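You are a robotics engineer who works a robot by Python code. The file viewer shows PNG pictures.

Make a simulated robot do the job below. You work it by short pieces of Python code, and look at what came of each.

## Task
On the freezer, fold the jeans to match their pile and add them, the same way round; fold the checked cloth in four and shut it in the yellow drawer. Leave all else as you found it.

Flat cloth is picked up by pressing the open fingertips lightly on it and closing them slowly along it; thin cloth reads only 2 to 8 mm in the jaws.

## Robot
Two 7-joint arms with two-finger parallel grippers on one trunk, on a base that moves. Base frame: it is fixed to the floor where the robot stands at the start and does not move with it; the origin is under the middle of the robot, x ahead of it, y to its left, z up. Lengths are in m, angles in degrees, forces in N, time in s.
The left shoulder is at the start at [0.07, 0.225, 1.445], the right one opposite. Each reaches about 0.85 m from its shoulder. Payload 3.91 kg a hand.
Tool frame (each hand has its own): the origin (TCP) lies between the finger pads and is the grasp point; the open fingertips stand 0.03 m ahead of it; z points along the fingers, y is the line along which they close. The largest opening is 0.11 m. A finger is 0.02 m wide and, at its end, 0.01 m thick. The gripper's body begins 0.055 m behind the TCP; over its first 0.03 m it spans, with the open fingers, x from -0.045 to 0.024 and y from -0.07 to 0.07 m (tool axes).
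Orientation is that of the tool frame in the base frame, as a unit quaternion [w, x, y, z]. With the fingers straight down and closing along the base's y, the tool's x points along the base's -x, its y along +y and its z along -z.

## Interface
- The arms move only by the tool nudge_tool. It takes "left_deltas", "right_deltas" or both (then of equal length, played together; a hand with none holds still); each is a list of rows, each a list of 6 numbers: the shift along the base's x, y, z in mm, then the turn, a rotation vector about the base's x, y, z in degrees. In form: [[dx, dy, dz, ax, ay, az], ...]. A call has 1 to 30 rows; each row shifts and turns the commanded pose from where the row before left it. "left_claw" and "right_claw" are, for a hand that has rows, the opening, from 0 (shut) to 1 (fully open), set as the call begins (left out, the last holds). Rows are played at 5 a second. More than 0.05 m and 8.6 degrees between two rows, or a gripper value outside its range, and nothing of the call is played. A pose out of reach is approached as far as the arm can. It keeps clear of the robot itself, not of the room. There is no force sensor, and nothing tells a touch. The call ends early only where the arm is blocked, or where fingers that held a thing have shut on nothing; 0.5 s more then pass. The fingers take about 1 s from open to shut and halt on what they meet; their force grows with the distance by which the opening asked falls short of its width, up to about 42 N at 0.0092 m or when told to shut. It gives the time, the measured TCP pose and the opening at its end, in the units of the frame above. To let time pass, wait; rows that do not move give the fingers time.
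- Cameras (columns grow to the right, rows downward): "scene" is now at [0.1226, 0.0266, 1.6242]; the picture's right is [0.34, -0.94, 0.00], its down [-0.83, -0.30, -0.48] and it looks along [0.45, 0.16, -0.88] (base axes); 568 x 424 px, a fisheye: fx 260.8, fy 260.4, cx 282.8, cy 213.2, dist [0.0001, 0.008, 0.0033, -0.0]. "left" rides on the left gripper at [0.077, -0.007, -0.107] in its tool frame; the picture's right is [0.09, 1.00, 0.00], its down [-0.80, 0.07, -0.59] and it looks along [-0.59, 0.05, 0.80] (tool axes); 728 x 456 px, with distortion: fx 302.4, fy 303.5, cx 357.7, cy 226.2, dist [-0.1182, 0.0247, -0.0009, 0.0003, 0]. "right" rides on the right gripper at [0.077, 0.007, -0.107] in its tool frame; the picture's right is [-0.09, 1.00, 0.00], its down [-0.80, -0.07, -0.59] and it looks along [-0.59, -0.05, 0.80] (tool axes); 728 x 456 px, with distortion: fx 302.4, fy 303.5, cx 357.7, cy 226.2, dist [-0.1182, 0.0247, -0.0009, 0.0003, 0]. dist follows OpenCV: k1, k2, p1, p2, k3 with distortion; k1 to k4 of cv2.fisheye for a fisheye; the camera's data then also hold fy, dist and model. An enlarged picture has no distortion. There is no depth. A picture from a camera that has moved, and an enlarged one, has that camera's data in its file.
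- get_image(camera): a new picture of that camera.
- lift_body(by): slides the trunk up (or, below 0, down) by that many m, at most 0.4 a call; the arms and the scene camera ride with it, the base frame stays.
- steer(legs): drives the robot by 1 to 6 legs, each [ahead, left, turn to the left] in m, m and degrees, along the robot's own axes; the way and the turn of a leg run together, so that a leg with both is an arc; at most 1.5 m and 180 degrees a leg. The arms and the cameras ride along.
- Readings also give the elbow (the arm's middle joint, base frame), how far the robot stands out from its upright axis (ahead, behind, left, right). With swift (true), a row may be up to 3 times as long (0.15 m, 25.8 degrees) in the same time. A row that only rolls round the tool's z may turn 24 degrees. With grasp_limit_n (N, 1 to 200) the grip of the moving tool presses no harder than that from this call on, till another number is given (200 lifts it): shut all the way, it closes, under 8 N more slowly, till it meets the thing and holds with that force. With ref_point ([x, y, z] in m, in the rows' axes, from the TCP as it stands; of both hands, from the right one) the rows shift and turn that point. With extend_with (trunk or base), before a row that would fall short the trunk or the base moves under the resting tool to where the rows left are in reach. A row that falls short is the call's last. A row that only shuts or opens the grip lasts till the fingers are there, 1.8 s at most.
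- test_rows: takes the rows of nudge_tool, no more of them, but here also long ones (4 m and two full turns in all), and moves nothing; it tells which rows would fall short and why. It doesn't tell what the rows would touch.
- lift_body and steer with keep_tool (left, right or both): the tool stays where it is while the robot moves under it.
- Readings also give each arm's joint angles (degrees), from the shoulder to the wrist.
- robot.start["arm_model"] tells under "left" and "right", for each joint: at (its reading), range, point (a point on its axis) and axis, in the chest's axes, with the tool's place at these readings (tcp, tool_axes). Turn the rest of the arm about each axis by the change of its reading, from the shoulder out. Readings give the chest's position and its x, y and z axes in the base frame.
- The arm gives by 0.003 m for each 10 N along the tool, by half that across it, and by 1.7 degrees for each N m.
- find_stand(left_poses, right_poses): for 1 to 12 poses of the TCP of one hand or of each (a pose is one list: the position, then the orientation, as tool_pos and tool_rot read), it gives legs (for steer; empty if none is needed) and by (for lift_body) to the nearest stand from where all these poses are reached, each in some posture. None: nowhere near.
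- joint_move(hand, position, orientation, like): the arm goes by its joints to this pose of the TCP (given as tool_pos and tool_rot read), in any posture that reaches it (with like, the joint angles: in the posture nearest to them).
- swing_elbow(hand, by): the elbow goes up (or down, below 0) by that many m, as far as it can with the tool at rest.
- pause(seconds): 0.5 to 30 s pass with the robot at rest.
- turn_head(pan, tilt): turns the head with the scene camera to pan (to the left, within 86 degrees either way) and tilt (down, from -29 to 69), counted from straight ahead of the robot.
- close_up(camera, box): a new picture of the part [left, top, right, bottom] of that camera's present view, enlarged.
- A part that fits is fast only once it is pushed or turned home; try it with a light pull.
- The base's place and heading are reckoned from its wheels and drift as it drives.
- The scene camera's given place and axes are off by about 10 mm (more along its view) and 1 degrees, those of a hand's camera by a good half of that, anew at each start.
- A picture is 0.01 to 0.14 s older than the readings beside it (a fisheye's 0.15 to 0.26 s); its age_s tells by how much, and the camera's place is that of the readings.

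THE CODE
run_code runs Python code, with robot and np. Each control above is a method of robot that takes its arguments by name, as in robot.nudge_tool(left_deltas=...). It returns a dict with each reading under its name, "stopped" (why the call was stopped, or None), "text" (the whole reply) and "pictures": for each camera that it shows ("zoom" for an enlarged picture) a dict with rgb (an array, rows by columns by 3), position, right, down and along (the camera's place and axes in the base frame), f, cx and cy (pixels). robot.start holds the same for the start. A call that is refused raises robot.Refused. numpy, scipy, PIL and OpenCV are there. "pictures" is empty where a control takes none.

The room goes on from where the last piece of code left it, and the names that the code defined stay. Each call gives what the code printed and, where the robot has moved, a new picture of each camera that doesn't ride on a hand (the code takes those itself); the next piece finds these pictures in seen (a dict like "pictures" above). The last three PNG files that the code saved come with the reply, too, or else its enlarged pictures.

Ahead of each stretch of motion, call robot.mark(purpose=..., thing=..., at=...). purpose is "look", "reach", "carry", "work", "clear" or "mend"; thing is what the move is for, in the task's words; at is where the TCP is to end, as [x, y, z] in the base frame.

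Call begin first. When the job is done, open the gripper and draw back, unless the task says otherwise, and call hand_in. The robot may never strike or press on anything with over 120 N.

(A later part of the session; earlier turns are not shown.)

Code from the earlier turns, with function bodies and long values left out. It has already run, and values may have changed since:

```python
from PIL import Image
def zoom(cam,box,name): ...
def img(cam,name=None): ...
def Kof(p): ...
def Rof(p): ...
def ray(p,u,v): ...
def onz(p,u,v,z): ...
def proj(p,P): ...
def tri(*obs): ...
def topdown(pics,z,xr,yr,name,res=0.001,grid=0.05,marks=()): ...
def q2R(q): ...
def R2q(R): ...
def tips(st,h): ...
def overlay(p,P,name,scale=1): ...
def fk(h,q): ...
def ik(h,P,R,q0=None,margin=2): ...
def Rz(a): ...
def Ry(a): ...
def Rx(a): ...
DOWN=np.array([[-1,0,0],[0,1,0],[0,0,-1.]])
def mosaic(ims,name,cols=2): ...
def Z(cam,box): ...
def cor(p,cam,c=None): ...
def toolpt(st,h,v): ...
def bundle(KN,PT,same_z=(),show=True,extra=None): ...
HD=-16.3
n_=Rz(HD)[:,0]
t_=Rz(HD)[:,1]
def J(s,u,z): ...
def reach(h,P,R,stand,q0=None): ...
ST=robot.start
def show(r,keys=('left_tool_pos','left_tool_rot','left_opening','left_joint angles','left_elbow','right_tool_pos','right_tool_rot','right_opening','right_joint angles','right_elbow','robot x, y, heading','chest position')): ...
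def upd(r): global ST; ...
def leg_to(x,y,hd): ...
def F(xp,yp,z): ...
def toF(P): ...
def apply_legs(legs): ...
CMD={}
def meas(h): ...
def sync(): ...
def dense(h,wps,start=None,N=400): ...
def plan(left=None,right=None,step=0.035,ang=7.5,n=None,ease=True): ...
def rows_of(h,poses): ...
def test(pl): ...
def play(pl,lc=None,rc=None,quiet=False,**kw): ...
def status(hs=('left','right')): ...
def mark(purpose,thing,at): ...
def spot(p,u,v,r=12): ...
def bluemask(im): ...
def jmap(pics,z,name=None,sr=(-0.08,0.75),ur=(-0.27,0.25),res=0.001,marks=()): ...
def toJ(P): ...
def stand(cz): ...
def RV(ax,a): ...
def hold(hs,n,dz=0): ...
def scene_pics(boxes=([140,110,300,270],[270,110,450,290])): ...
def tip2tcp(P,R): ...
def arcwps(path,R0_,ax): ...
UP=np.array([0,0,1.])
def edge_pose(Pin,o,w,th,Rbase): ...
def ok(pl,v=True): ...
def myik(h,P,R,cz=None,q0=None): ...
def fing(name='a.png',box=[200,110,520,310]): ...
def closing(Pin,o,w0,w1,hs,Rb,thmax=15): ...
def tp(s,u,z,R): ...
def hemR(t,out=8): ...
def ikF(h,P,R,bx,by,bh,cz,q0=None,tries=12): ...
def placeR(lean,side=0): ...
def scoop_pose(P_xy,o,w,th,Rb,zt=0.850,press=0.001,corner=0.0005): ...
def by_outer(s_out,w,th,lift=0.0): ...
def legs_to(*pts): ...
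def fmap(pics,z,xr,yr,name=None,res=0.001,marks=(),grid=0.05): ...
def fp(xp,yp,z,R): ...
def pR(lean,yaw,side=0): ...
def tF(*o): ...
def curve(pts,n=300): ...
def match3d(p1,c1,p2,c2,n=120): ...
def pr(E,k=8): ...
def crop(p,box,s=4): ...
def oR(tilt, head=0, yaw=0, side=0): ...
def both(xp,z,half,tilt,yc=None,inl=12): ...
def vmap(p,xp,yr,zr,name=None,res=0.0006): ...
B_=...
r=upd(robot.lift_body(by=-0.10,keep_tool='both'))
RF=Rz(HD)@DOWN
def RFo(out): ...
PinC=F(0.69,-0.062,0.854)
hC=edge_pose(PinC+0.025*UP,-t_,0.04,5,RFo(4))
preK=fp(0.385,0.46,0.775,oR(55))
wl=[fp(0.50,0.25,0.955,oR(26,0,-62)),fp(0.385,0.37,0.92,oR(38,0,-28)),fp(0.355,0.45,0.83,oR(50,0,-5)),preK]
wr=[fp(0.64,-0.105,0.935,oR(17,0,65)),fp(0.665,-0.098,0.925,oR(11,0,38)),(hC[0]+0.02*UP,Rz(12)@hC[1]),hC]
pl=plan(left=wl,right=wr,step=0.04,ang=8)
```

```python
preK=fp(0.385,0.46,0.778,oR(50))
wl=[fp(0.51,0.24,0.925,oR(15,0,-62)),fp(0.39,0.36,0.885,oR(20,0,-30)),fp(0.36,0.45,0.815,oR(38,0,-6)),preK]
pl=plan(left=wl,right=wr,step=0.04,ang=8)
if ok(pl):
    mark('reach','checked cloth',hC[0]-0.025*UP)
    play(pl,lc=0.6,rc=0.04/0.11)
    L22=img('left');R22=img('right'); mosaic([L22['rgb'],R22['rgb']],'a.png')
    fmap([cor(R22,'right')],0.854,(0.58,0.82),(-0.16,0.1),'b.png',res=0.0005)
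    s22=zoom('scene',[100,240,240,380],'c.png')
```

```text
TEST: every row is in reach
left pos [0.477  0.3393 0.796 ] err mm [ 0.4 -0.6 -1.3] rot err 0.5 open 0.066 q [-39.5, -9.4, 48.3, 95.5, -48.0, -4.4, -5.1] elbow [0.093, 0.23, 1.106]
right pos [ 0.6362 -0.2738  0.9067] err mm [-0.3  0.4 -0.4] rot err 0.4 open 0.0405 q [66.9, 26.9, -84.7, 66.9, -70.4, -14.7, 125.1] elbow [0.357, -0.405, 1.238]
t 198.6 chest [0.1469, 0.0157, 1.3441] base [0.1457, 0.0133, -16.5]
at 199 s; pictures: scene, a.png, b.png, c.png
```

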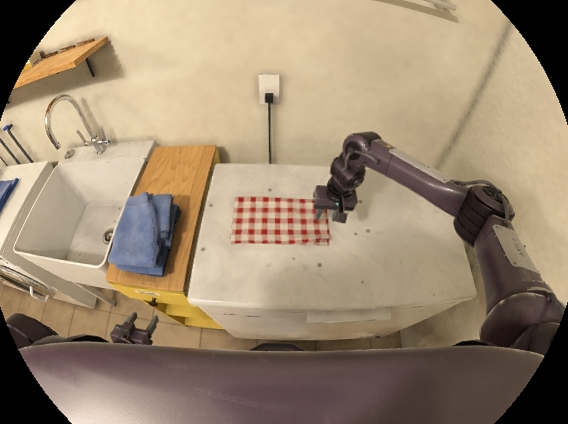

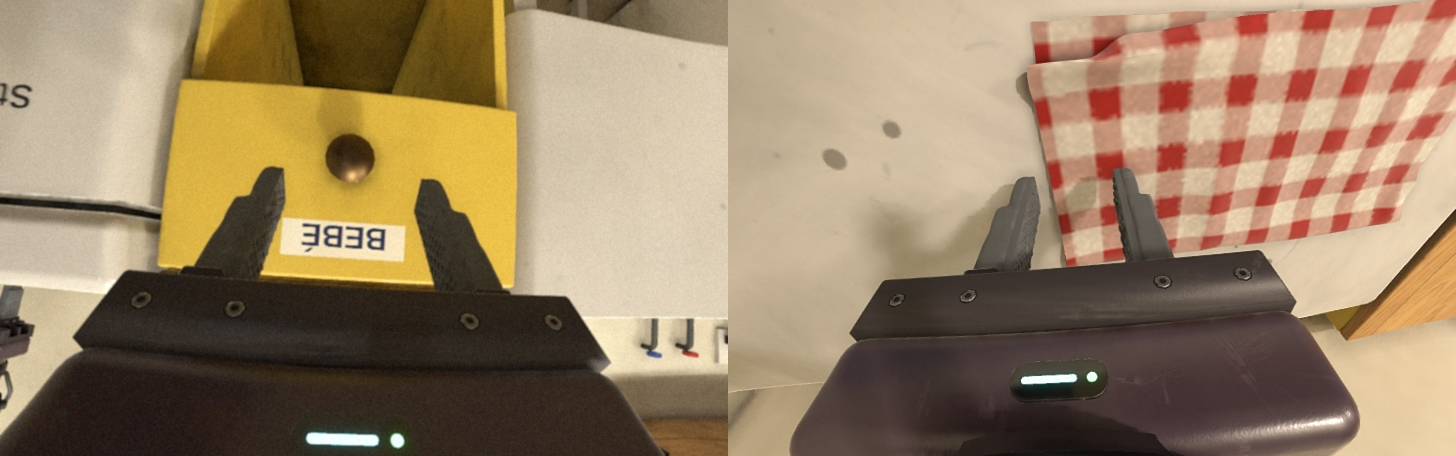

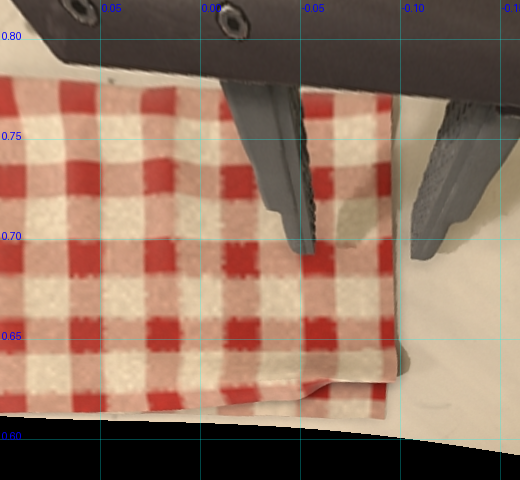

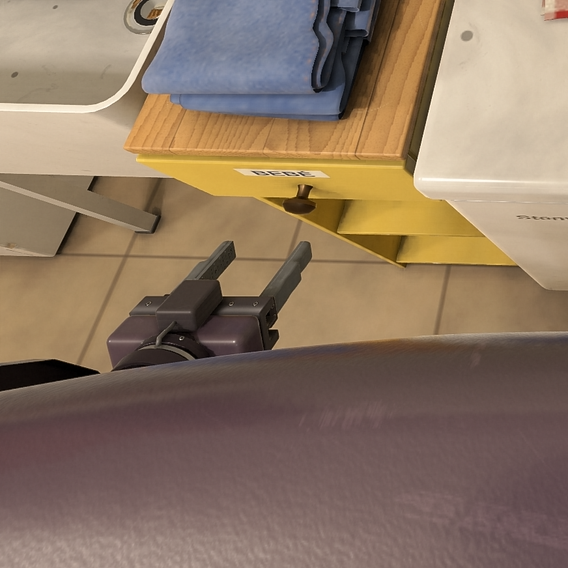

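```python
PinC=F(0.69,-0.061,0.853)
pl={'right':[edge_pose(PinC+dz*UP,-t_,0.04,5,RFo(4)) for dz in(0.012,0.004,0.0)]}
play(pl); ims=[Z('right',[230,90,490,260])['rgb']]
mark('work','checked cloth',CMD['right'][0])
play({'right':[CMD['right']]*3},rc=0,grasp_limit_n=9); r=upd(robot.pause(seconds=0.5)); print(ST['right_opening'])
ims.append(Z('right',[230,90,490,260])['rgb']); mosaic(ims,'a.png')
s23=Z('scene',[220,170,360,310]); fmap([cor(s23,'scene')],0.854,(0.55,0.85),(-0.18,0.25),'b.png',res=0.0006)
```

```text
right pos [ 0.6373 -0.2732  0.8828] err mm [0.5 0.  1.7] rot err 0.4 open 0.0405 q [65.0, 25.0, -85.7, 62.8, -67.4, -14.9, 122.6] elbow [0.36, -0.396, 1.227]
t 199.6 chest [0.1458, 0.0161, 1.3442] base [0.1457, 0.0132, -16.5]
right pos [ 0.6375 -0.2715  0.8826] err mm [0.7 1.7 1.5] rot err 0.2 open 0.0023 q [64.8, 25.3, -85.4, 63.3, -67.1, -15.0, 122.7] elbow [0.359, -0.397, 1.227]
t 202.8 chest [0.1464, 0.0162, 1.3441] base [0.1458, 0.0133, -16.5]
0.0023
at 203 s; pictures: scene, a.png, b.png
```

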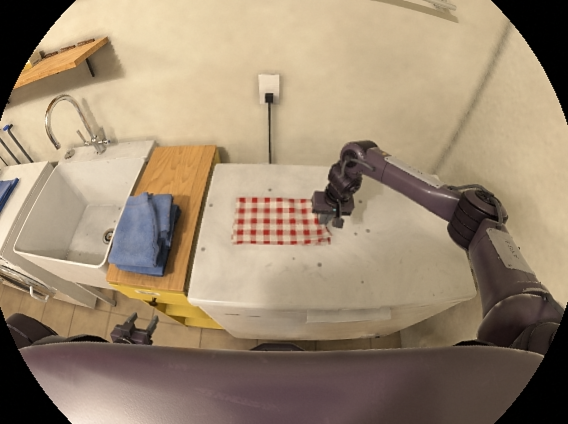

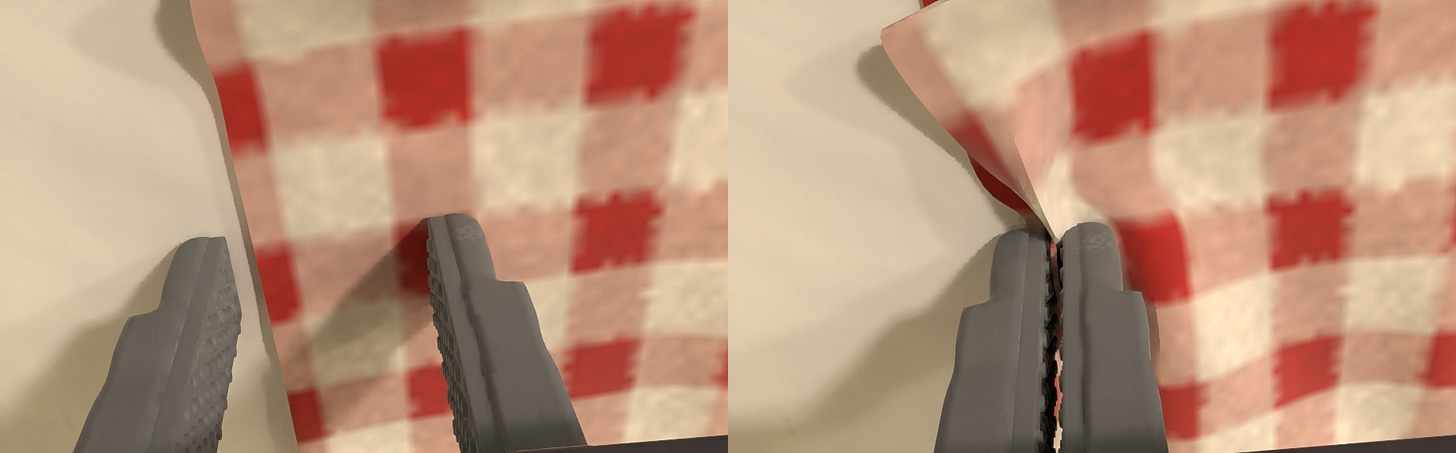

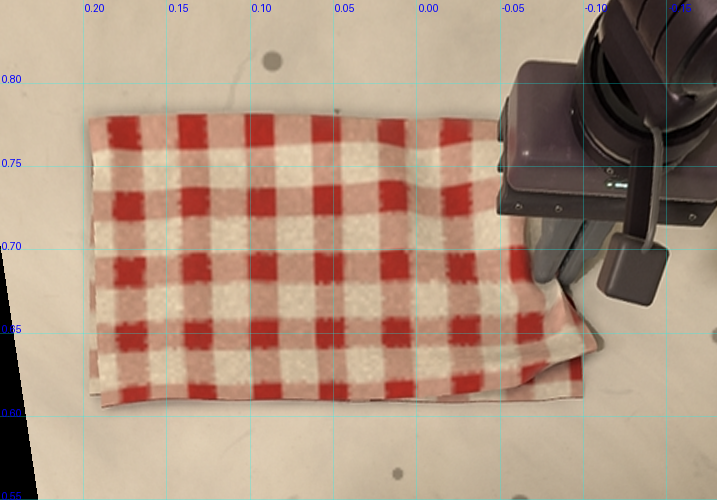

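```python
def RC(t,out): return RV(n_,t)@RFo(out)     # t>0: fingers point to the left
print(RC(5,4)[:,2]@t_, meas('right')[1][:,2]@t_)
pl={'right':[fp(0.69,-0.080,0.856,RC(5,4)),fp(0.69,-0.078,0.868,RC(5,5)),fp(0.69,-0.072,0.886,RC(4,6))]}
play(pl,rc=0,grasp_limit_n=25)
R24=img('right','a.png'); zoom('scene',[290,180,360,250],'b.png'); zoom('right',[230,20,490,230],'c.png')
```

```text
0.0869434357387572 0.09029625288502269
right pos [ 0.6393 -0.2635  0.9147] err mm [ 0.8  0.4 -1.1] rot err 0.7 open 0.0018 q [67.9, 26.5, -85.6, 69.4, -70.4, -16.7, 128.0] elbow [0.36, -0.404, 1.242]
t 204.5 chest [0.1472, 0.0157, 1.3444] base [0.1457, 0.0133, -16.5]
at 205 s; pictures: scene, a.png, b.png, c.png
```

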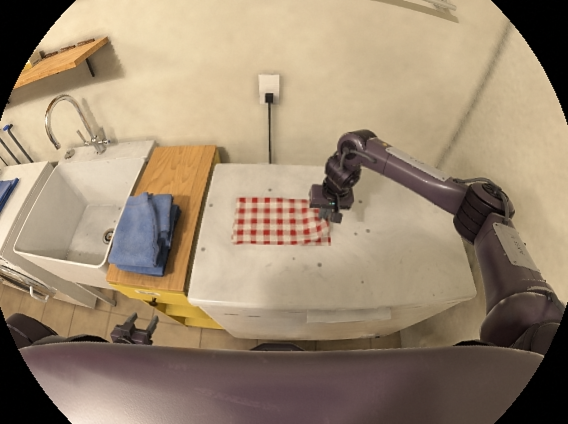

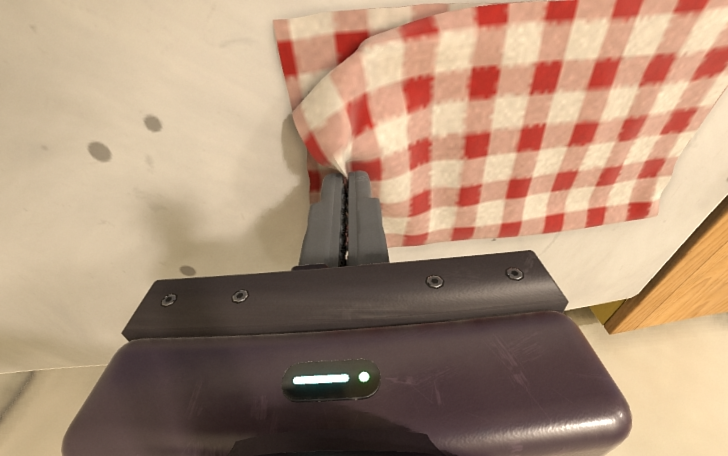

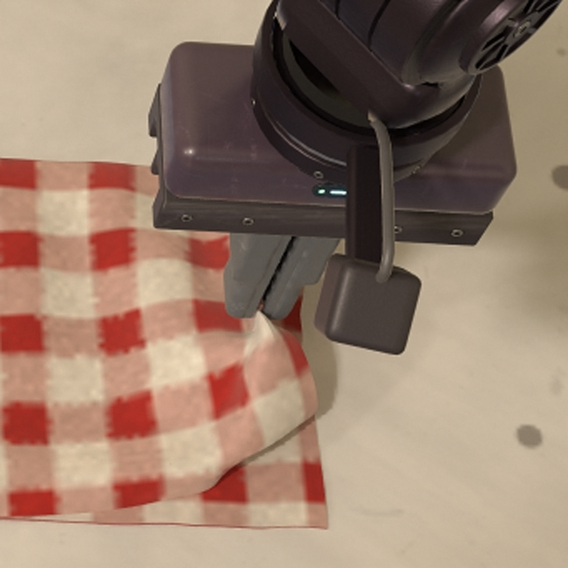

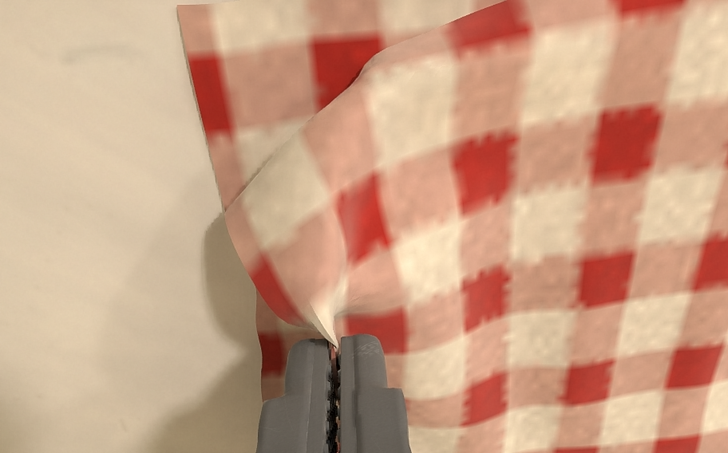

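```python
mark('mend','checked cloth',F(0.69,-0.068,0.882))
pl={'right':[fp(0.69,-0.077,0.87,RC(5,3)),fp(0.69,-0.080,0.859,RC(6,1)),fp(0.69,-0.081,0.8555,RC(7,0))]}
play(pl,quiet=True)
pl={'right':[fp(0.69,-0.077,0.8575,RC(8,0)),fp(0.69,-0.070,0.859,RC(8,0)),fp(0.69,-0.068,0.859,RC(7,0))]}
play(pl,rc=0.05/0.11)
R24=img('right','a.png'); r24=zoom('right',[230,60,490,270],'c.png')
fmap([cor(r24,'right')],0.852,(0.62,0.78),(-0.14,0.0),'b.png',res=0.00025,grid=0.01);
```

```text
right pos [ 0.6426 -0.2616  0.8882] err mm [ 0.4  0.8 -0.6] rot err 0.4 open 0.0499 q [66.4, 21.6, -85.4, 57.1, -70.4, -9.7, 121.2] elbow [0.372, -0.382, 1.231]
t 206.5 chest [0.1471, 0.0159, 1.3444] base [0.1457, 0.0133, -16.5]
at 207 s; pictures: scene, a.png, c.png, b.png
```

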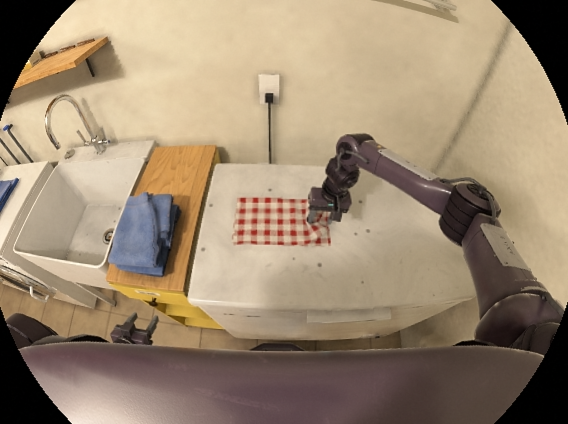

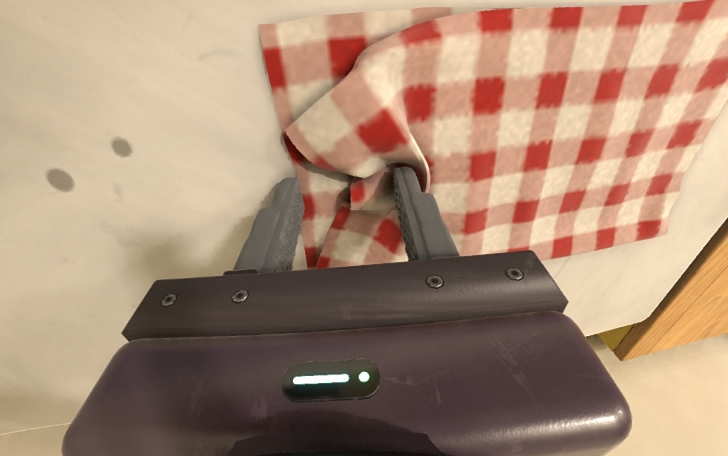

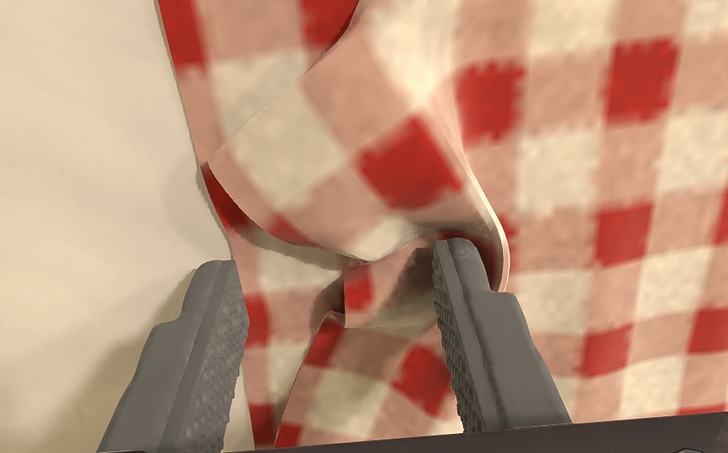

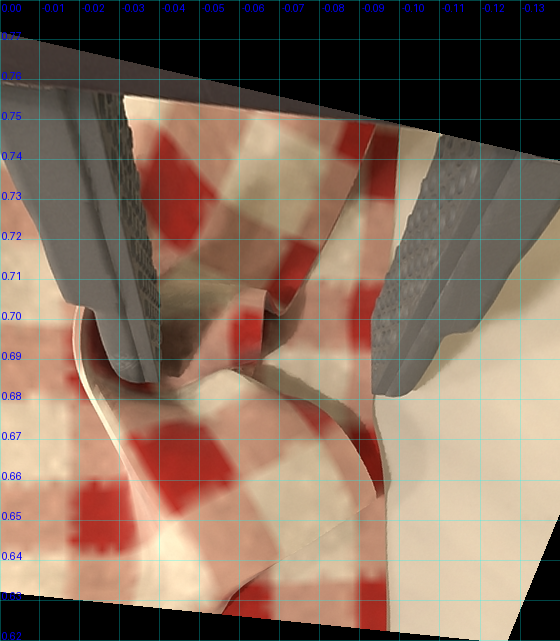

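```python
mark('mend','checked cloth',F(0.69,-0.086,0.886))
play({'right':[fp(0.692,-0.068,0.857,RC(6,0))]*3},rc=0,grasp_limit_n=10)
ims=[Z('right',[230,60,490,270])['rgb']]
if ST['right_opening']>0.001:
    play({'right':[fp(0.691,-0.075,0.8575,RC(6,0)),fp(0.69,-0.082,0.8575,RC(6,0)),fp(0.69,-0.087,0.857,RC(6,0))]})
    ims.append(Z('right',[230,60,490,270])['rgb'])
    s23=Z('scene',[220,170,360,310]); fmap([cor(s23,'scene')],0.854,(0.55,0.85),(-0.18,0.25),'b.png',res=0.0006)
mosaic(ims,'a.png')
```

```text
right pos [ 0.6451 -0.2624  0.8861] err mm [ 0.9  0.1 -0.7] rot err 0.5 open 0.0375 q [66.7, 20.2, -86.0, 55.1, -70.7, -9.9, 120.9] elbow [0.377, -0.376, 1.232]
t 207.6 chest [0.1471, 0.0159, 1.3444] base [0.1457, 0.0133, -16.5]
right pos [ 0.6374 -0.2798  0.8862] err mm [ 0.4  0.4 -0.6] rot err 0.5 open 0.0191 q [66.3, 23.2, -85.6, 57.3, -70.7, -10.0, 119.9] elbow [0.368, -0.389, 1.232]
t 208.9 chest [0.1471, 0.0159, 1.3444] base [0.1457, 0.0133, -16.5]
at 209 s; pictures: scene, b.png, a.png
```

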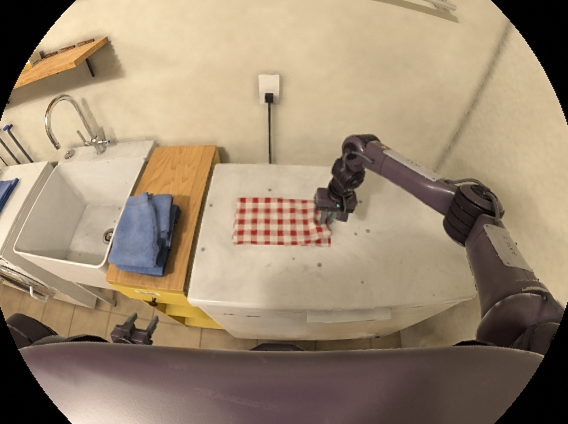

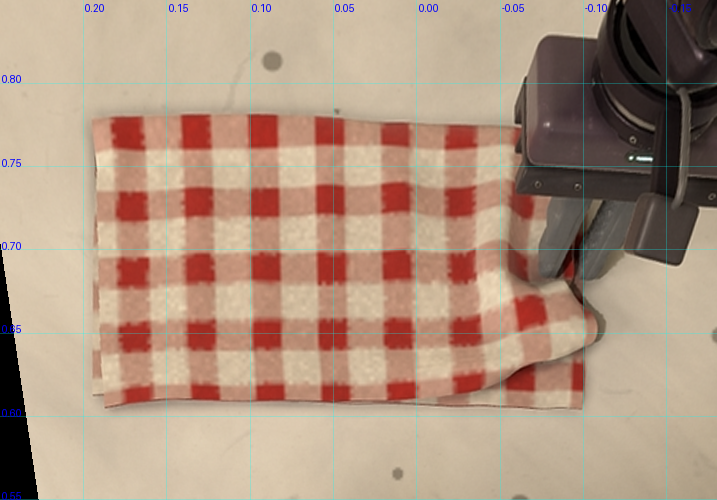

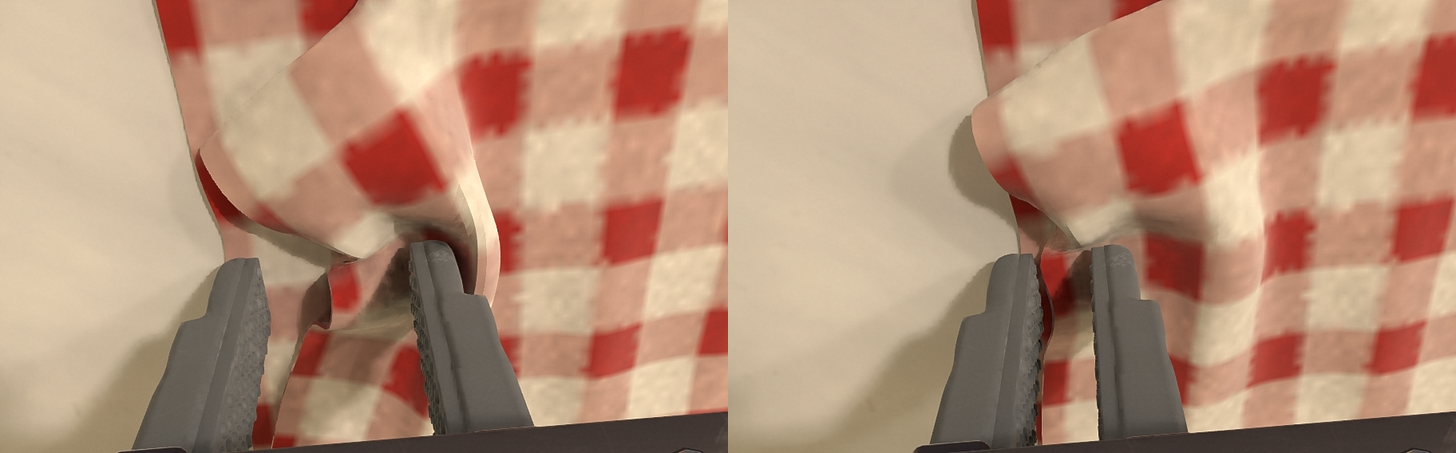

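```python
r=upd(robot.pause(seconds=0.7)); status(['right'])
R25=img('right','a.png'); r25=zoom('right',[230,40,490,250],'c.png'); s25=zoom('scene',[290,185,360,255],'b.png')
```

```text
right pos [ 0.6369 -0.2795  0.887 ] err mm [-0.1  0.7  0.2] rot err 0.4 open 0.0018 q [66.2, 23.5, -85.5, 58.0, -70.6, -10.4, 120.2] elbow [0.367, -0.39, 1.232]
t 210.1 chest [0.1466, 0.0158, 1.3444] base [0.1457, 0.0133, -16.5]
at 210 s; pictures: scene, a.png, c.png, b.png
```

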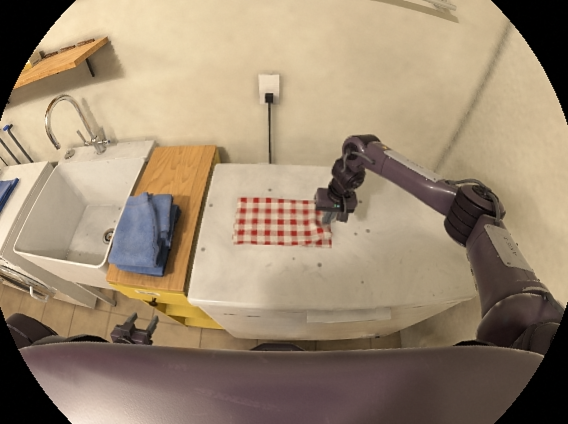

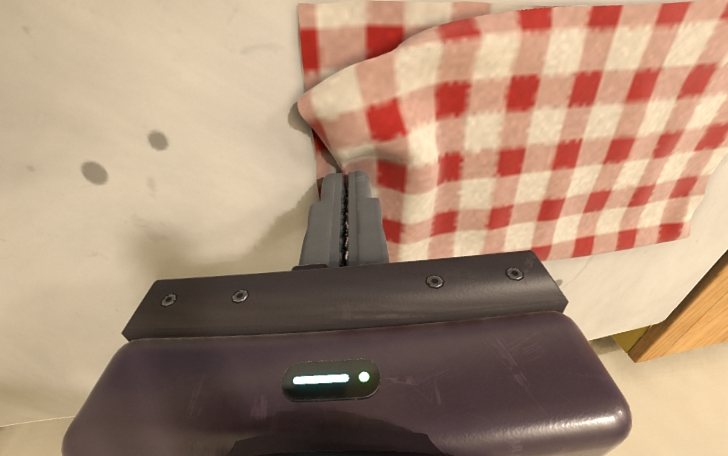

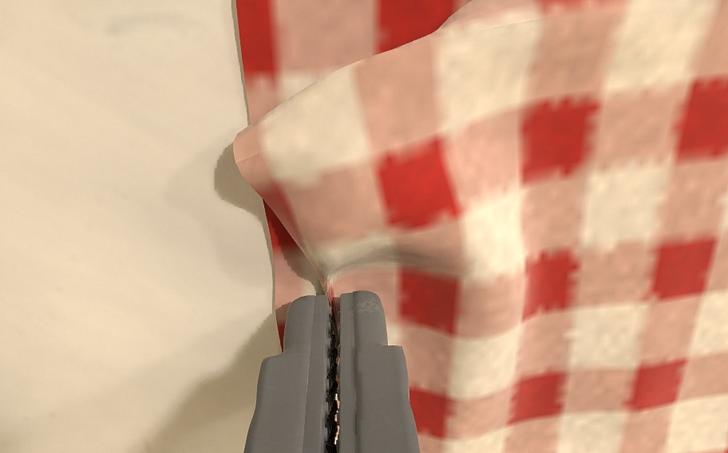

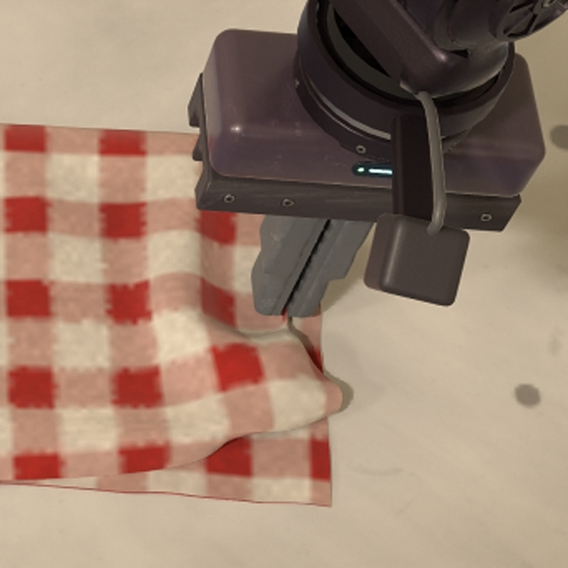

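```python
mark('clear','checked cloth',F(0.68,-0.10,0.95))
play({'right':[fp(0.69,-0.092,0.858,RC(6,0)),fp(0.69,-0.098,0.860,RC(6,0)),fp(0.69,-0.102,0.872,RC(6,1)),fp(0.685,-0.103,0.895,RC(6,3)),fp(0.675,-0.095,0.92,RC(6,6))]},rc=0.022/0.11,grasp_limit_n=30)
l22=Z('left',[260,100,440,280]); s22=Z('scene',[125,270,185,330]); mosaic([l22['rgb'],s22['rgb']],'a.png')
s23=Z('scene',[220,170,360,310]); fmap([cor(s23,'scene')],0.854,(0.55,0.85),(-0.18,0.25),'b.png',res=0.0006);
```

```text
right pos [ 0.6175 -0.2825  0.9497] err mm [0.2 0.2 0. ] rot err 0.3 open 0.0219 q [69.2, 34.7, -83.1, 79.9, -73.2, -15.3, 130.7] elbow [0.334, -0.436, 1.255]
t 211.5 chest [0.1462, 0.0159, 1.3443] base [0.1457, 0.0133, -16.5]
at 211 s; pictures: scene, a.png, b.png
```

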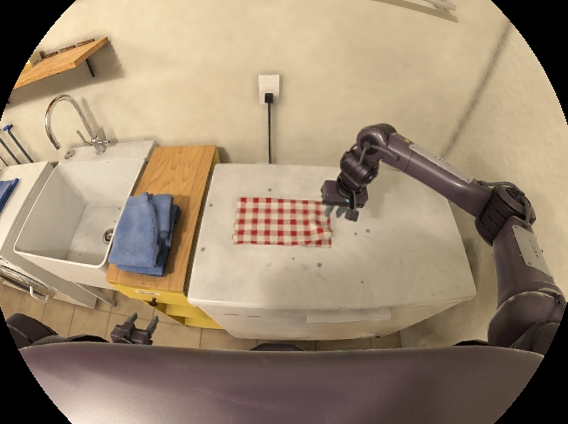

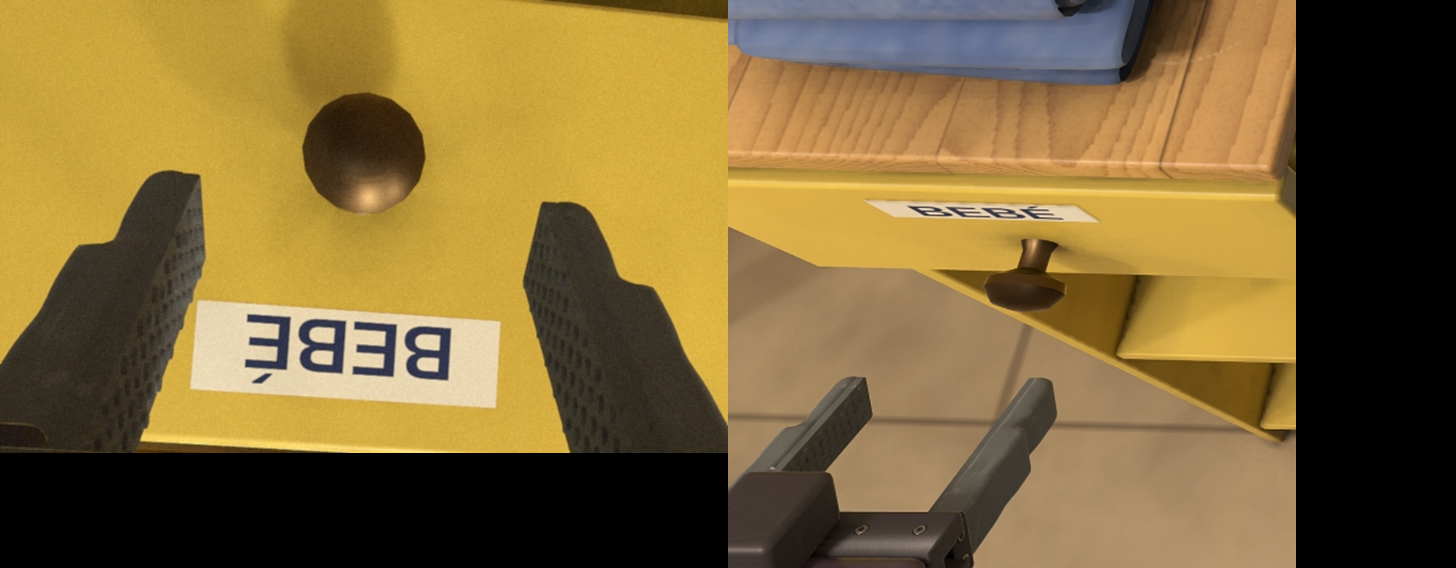

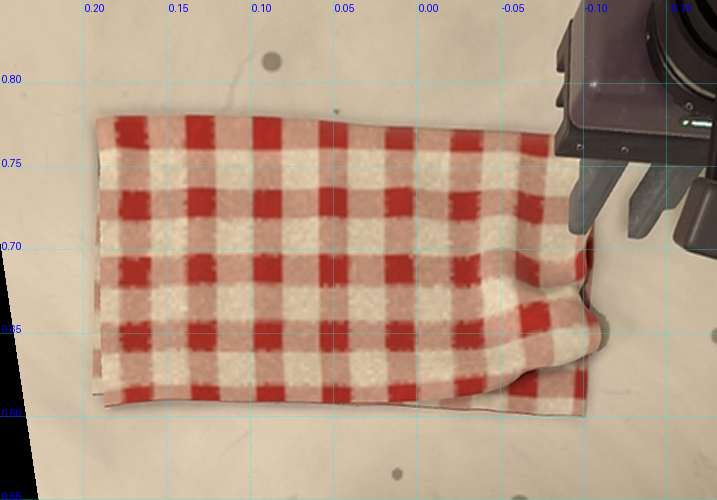

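```python
l22c=cor(l22,'left'); s22c=cor(s22,'scene'); L22c=cor(L22,'left')
print('knob',tF((l22c,364,153),(s22c,1025-728,287)))
lab=[tF((l22c,*a),(s22c,b[0]-728,b[1])) for a,b in(((496,408),(866,200)),((500,322),(889,217)),((191,388),(1077,205)),((198,300),(1099,222)))]
print(lab)
xf=np.mean([l[0][0] for l in lab])
def onx(p,u,v,xp):
    o,d=ray(p,u,v); P=o+d*(xp-o@n_)/(d@n_); return np.r_[toF(P),P[2]].round(4)
print('front',[onx(L22c,u,v,xf) for u,v in((181,80),(517,113),(159,268),(514,287))])
print('knob rim',onx(l22c,303,153,xf-0.022),onx(l22c,425,153,xf-0.022))
```

```text
knob (array([0.431 , 0.4587, 0.7462]), [0.0002, 0.0002])
[(array([0.4516, 0.5025, 0.8125]), [0.0008, 0.0008]), (array([0.4507, 0.5034, 0.7881]), [0.0021, 0.0021]), (array([0.4509, 0.4141, 0.8116]), [0.0001, 0.0001]), (array([0.4501, 0.4145, 0.7867]), [0.0001, 0.0001])]
front [array([0.4508, 0.326 , 0.6871]), array([0.4508, 0.5885, 0.6908]), array([0.4508, 0.3275, 0.8282]), array([0.4508, 0.5873, 0.8268])]
knob rim [0.4288 0.4425 0.748 ] [0.4288 0.4746 0.7455]
at 211 s; pictures: none, as the robot has not moved
```

```python
sF=cor(Z('scene',[90,130,490,350]),'scene')
fmap([sF],0.85,(0.38,1.08),(-0.65,0.65),'a.png',res=0.001)
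KN_=F(0.431,0.4587,0.746)
def kp(dx,tilt,depth=0.012):
    R=oR(tilt); return (tip2tcp(KN_+dx*n_+depth*R[:,2],R),R)
for t_end in (50,40,30):
    ok(plan(left=[kp(0,50),kp(-0.12,(50+t_end)/2),kp(-0.25,t_end)],step=0.02)); print(myik('left',*kp(-0.25,t_end)))
```

```text
TEST: every row is in reach
(array([-52.4,  -4.9,  50.5,  73.6, -55.6,  22. , -18.7]), 0.0, 0.0, array([0.05 , 0.267, 1.151]))
TEST: every row is in reach
(array([-52.8,  -9.5,  53.2,  83.7, -54. ,   6.4, -14.4]), 0.0, 0.0, array([0.043, 0.245, 1.154]))
TEST: every row is in reach
(array([-53.7, -11.3,  52.3,  91.9, -51.2,  -7.5,  -9.7]), 0.0, 0.0, array([0.038, 0.236, 1.158]))
at 211 s; pictures: scene, a.png
```

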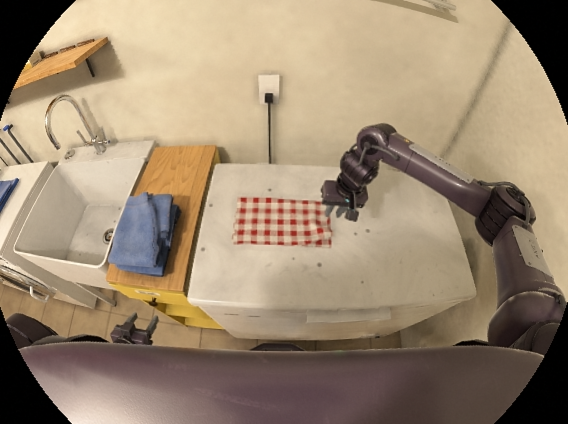

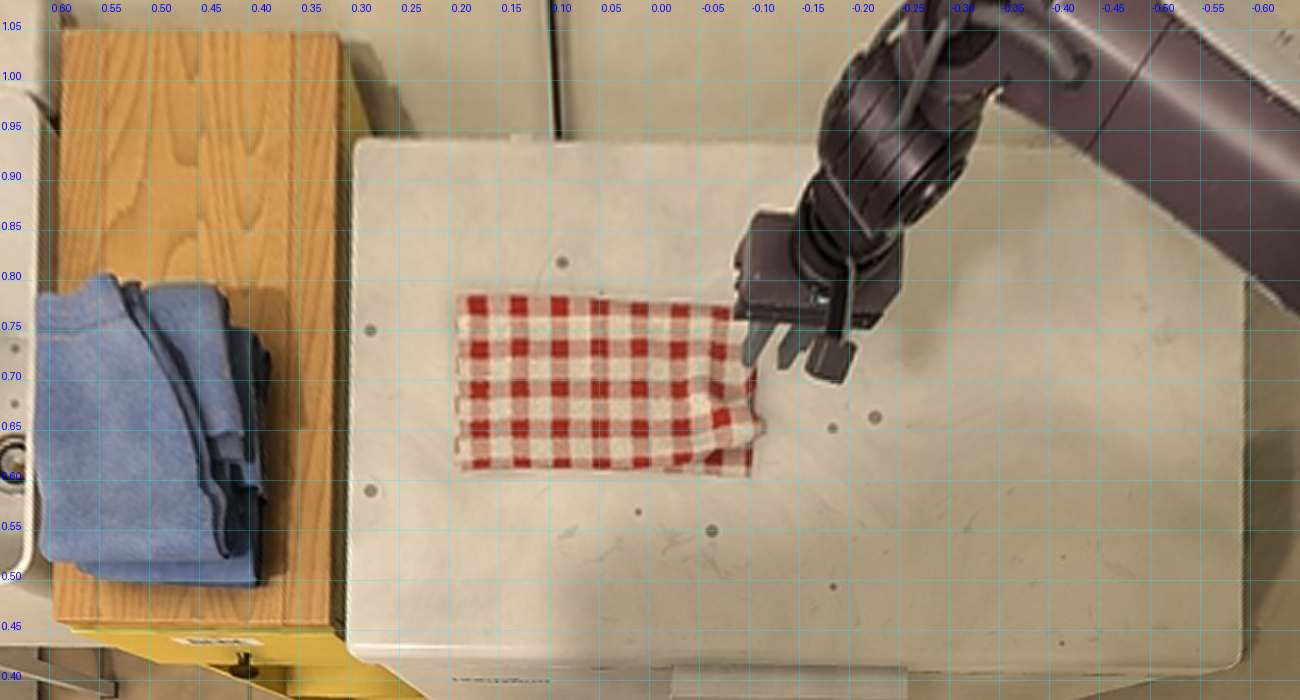

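```python
dK=Rz(-0.6)@n_
def kp(dx,tilt=50,depth=0.012):
    R=oR(tilt); return (tip2tcp(KN_+dx*dK+depth*R[:,2],R),R)
mark('reach','yellow drawer',kp(0)[0])
play(plan(left=[kp(0,50,-0.02),kp(0)],step=0.02),lc=0.055/0.11)
ims=[Z('left',[240,100,480,260])['rgb']]
mark('work','yellow drawer',kp(-0.25)[0])
play({'left':[CMD['left']]*2},lc=0,grasp_limit_n=200)
if 0.025<ST['left_opening']<0.036:
    play({'left':[kp(-0.006),kp(-0.018),kp(-0.035)]})
ims.append(img('left')['rgb'][:453]); mosaic(ims,'a.png')
```

```text
left pos [0.5297 0.3223 0.7558] err mm [ 0.5 -0.9 -1.8] rot err 0.1 open 0.0547 q [-30.0, -6.0, 44.8, 84.9, -43.0, -6.1, -9.5] elbow [0.138, 0.234, 1.078]
t 212.9 chest [0.1473, 0.0155, 1.3441] base [0.1457, 0.0133, -16.5]
left pos [0.5292 0.323  0.7559] err mm [ 0.  -0.2 -1.7] rot err 0.2 open 0.0334 q [-30.0, -5.9, 44.8, 85.0, -42.9, -6.3, -9.4] elbow [0.138, 0.235, 1.078]
t 214.3 chest [0.1466, 0.0155, 1.3441] base [0.1457, 0.0133, -16.5]
left pos [0.5004 0.3318 0.7558] err mm [ 4.7 -1.5 -1.8] rot err 0.1 open 0.0334 q [-33.6, -6.6, 45.9, 85.4, -44.6, -2.8, -9.7] elbow [0.122, 0.237, 1.087]
t 215.3 chest [0.1479, 0.016, 1.3441] base [0.1458, 0.0133, -16.5]
at 215 s; pictures: scene, a.png
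```

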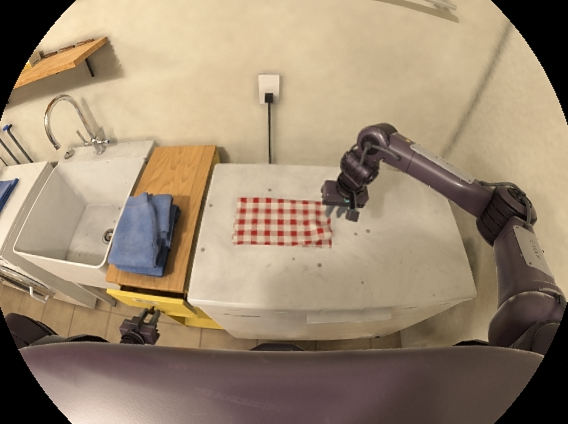

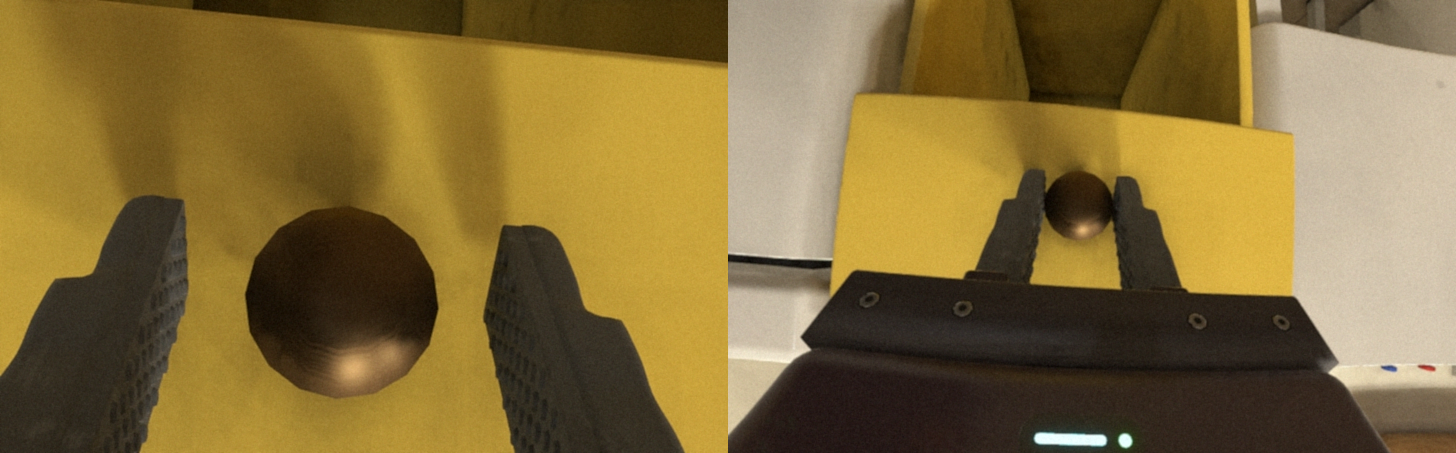

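```python
pl=plan(left=[kp(-0.265)],step=0.022)
if ok(pl):
    play(pl)
    L26=img('left','a.png'); s26=zoom('scene',[60,240,240,420],'b.png')
```

```text
TEST: every row is in reach
left pos [0.2806 0.3999 0.7556] err mm [ 5.  -0.3 -2. ] rot err 0.2 open 0.0334 q [-52.6, -4.0, 50.9, 70.9, -56.7, 24.3, -20.2] elbow [0.052, 0.273, 1.152]
t 218.1 chest [0.1473, 0.0162, 1.3439] base [0.1457, 0.0132, -16.5]
at 218 s; pictures: scene, a.png, b.png
```

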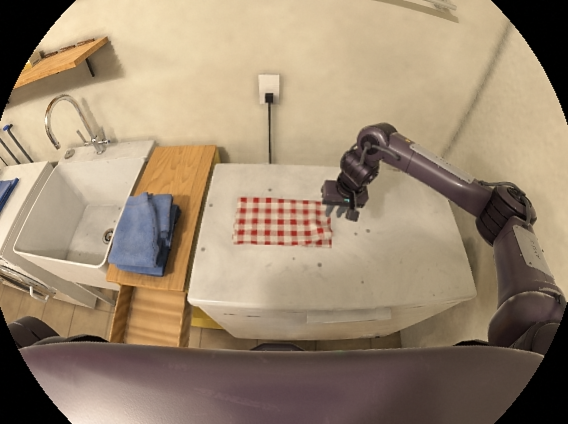

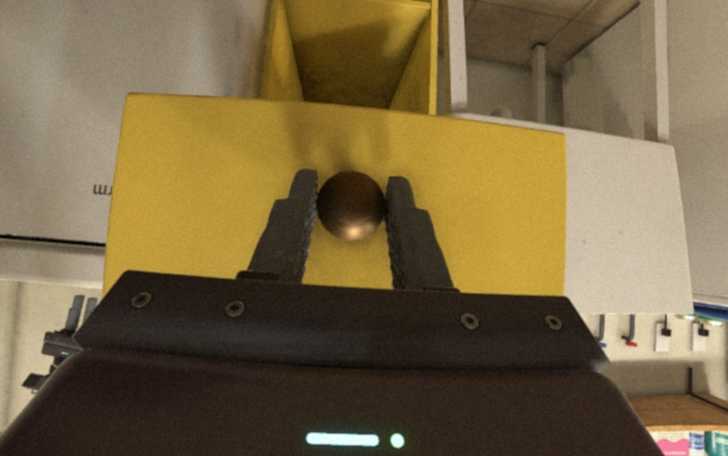

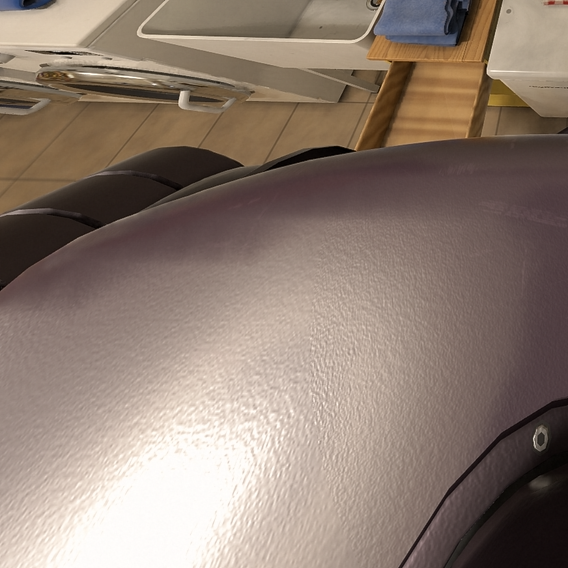

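```python
mark('clear','yellow drawer',F(0.36,0.44,0.97))
p0=kp(-0.261)
w0=[p0,p0,kp(-0.261,50,-0.004),kp(-0.263,48,-0.028)]
c0=CMD['left']; CMD['left']=w0[-1]
rest=plan(left=[fp(0.14,0.462,0.82,oR(33)),fp(0.19,0.46,0.885,oR(18)),fp(0.36,0.45,0.93,oR(8))],step=0.04)['left']; CMD['left']=c0
pl={'left':w0+rest}
if ok(pl):
    play(pl,lc=0.05/0.11)
    L27=img('left','a.png'); s27=zoom('scene',[90,260,220,390],'b.png')
```

```text
TEST: left hand would fall short: row 7, 8, 9 (row 7: the arm would meet the robot's body; short by 0.032 m and 7.0 degrees; another posture of the arm reaches the last pose; with extend_with the robot looks for a place from which the rows are in reach)
at 218 s; pictures: scene
```

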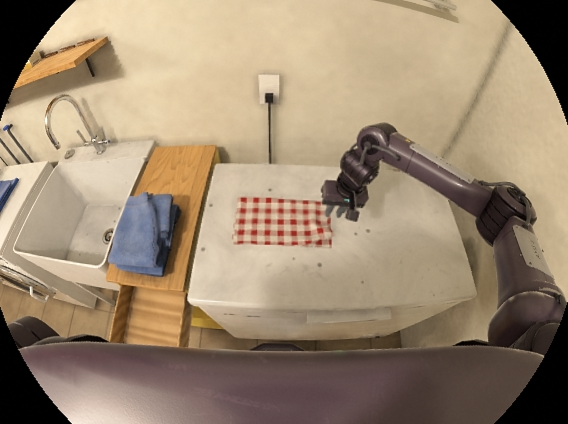

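```python
status()
print(ST.keys())
```

```text
left pos [0.2806 0.3999 0.7556] err mm [ 5.  -0.3 -2. ] rot err 0.2 open 0.0334 q [-52.6, -4.0, 50.9, 70.9, -56.7, 24.3, -20.2] elbow [0.052, 0.273, 1.152]
right pos [ 0.6178 -0.2822  0.9491] err mm [ 0.5  0.5 -0.6] rot err 0.4 open 0.0219 q [69.2, 34.8, -83.1, 79.9, -73.2, -15.2, 130.7] elbow [0.334, -0.437, 1.255]
t 218.1 chest [0.1473, 0.0162, 1.3439] base [0.1457, 0.0132, -16.5]
dict_keys(['stopped', 'text', 'time_s', 'left_tool_pos', 'left_tool_rot', 'left_opening', 'left_joint angles', 'left_elbow', 'right_tool_pos', 'right_tool_rot', 'right_opening', 'right_joint angles', 'right_elbow', 'trunk travel left (down, up)', 'robot x, y, heading', 'stands out', 'chest position', 'chest axes', 'head pan, tilt', 'pictures', 'arm_model', 'stopped in leg 1', "left joints allow a turn about the tool's z of", "right joints allow a turn about the tool's z of", 'right hand out of reach, approached as far as the arm can', 'left hand out of reach, approached as far as the arm can', 'stopped in row 1 (right hand)'])
at 218 s; pictures: none, as the robot has not moved
```

```python
ps=img('scene','s.png'); pl_=img('left','l.png'); pr_=img('right','r.png')
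```

```text
at 218 s; pictures: s.png, l.png, r.png
```

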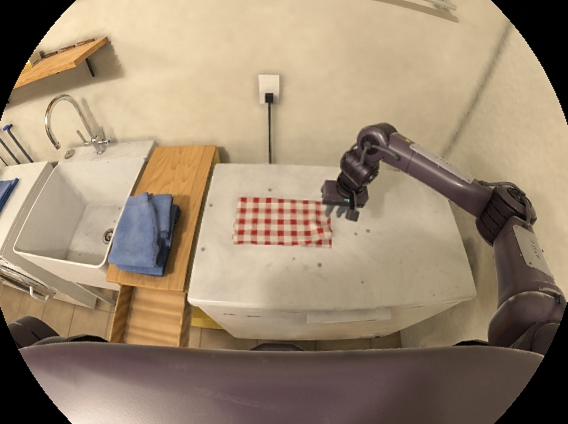

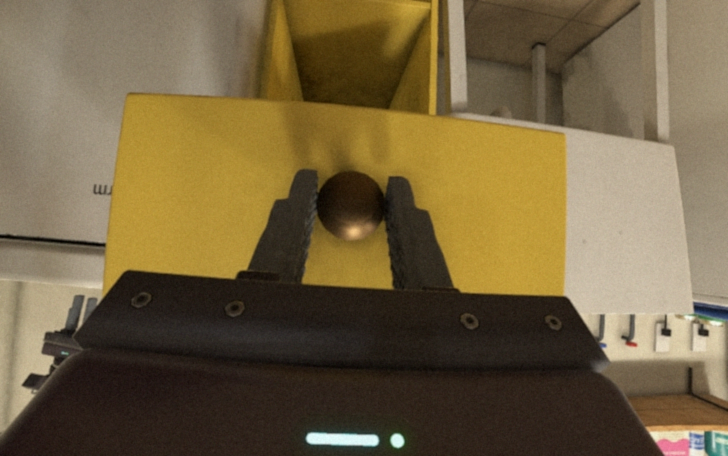

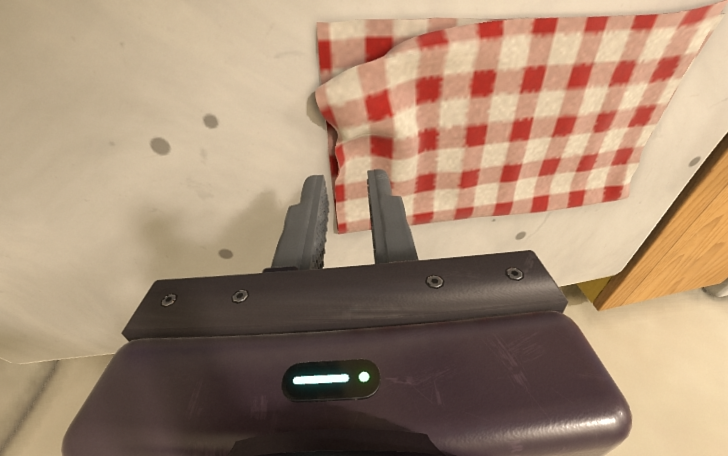

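```python
print(toF(CMD['left'][0]),CMD['left'][0][2], toF(meas('left')[0]))
def tryp(w,step=0.035):
    pl=plan(left=w,step=step); r=robot.test_rows(left_deltas=rows_of('left',pl['left'][:30])); print(len(pl['left']),r['text'][:330]); return pl
V={}
V['a']=[kp(-0.261,50,0.0),kp(-0.263,48,-0.028),fp(0.145,0.50,0.82,oR(40)),fp(0.19,0.52,0.89,oR(28)),fp(0.34,0.47,0.95,oR(12))]
V['b']=[kp(-0.261,50,0.0),kp(-0.263,50,-0.028),fp(0.155,0.47,0.82,oR(50)),fp(0.19,0.47,0.885,oR(42)),fp(0.34,0.46,0.95,oR(15))]
V['c']=[kp(-0.261,50,0.0),kp(-0.263,45,-0.028),fp(0.155,0.47,0.82,oR(25)),fp(0.19,0.47,0.885,oR(10)),fp(0.34,0.46,0.95,oR(0))]
V['d']=[kp(-0.261,50,0.0),kp(-0.263,48,-0.028),fp(0.15,0.50,0.82,oR(35,0,0,12)),fp(0.19,0.52,0.89,oR(20,0,0,15)),fp(0.34,0.47,0.95,oR(8,0,0,5))]
V['e']=[kp(-0.261,50,0.0),kp(-0.263,48,-0.028),fp(0.15,0.50,0.82,oR(35,0,0,-12)),fp(0.19,0.52,0.89,oR(20,0,0,-15)),fp(0.34,0.47,0.95,oR(8,0,0,-5))]
for k,w in V.items():
    print(k,end=' '); tryp(w)
```

```text
[0.15222573 0.46147502] 0.7575701769743577 [0.15708275 0.46258121]
a 12 every row is in reach
b 12 left hand would fall short: row 5, 6, 7, 8, 9, 10, 11, 12 (row 5: the arm would meet the robot's body; short by 0.007 m and 1.0 degrees; another posture of the arm reaches the last pose; with extend_with the robot looks for a place from which the rows are in reach)
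c 12 left hand would fall short: row 10 (row 10: joint 1, 5 at its end (1 is at the shoulder); short by 0.012 m and 1.0 degrees; another posture of the arm reaches the last pose; with extend_with the robot looks for a place from which the rows are in reach)
d 13 left hand would fall short: row 4, 5, 6, 7 (row 4: the arm would meet the robot's body; short by 0.021 m and 5.0 degrees; another posture of the arm reaches the last pose; with extend_with the robot looks for a place from which the rows are in reach)
e 13 every row is in reach
at 218 s; pictures: scene
```

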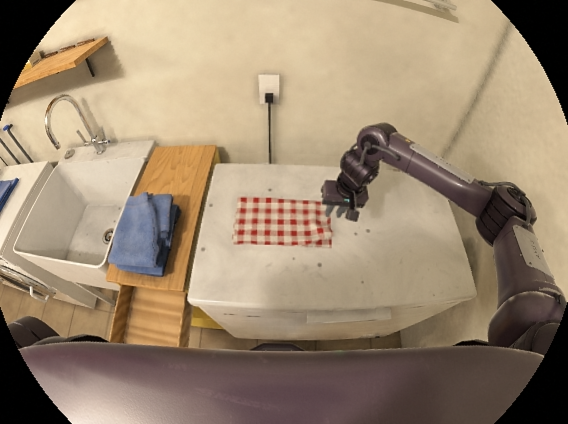

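```python
w=[kp(-0.261,50,0.0),kp(-0.263,48,-0.028),fp(0.145,0.50,0.82,oR(40)),fp(0.19,0.52,0.89,oR(26)),fp(0.31,0.475,0.96,oR(7))]
save=CMD['left']; CMD['left']=kp(-0.261); pl=plan(left=w); CMD['left']=save
pl['left']=[kp(-0.261),kp(-0.261)]+pl['left']
if ok(pl):
    mark('clear','yellow drawer',pl['left'][-1][0]); play(pl,lc=0.05/0.11)
    pl_=img('left','l.png')
```

```text
TEST: left hand would fall short: row 14 (row 14: joint 1, 5 at its end (1 is at the shoulder); short by 0.014 m and 2.0 degrees; another posture of the arm reaches the last pose; with extend_with the robot looks for a place from which the rows are in reach)
at 218 s; pictures: scene
```

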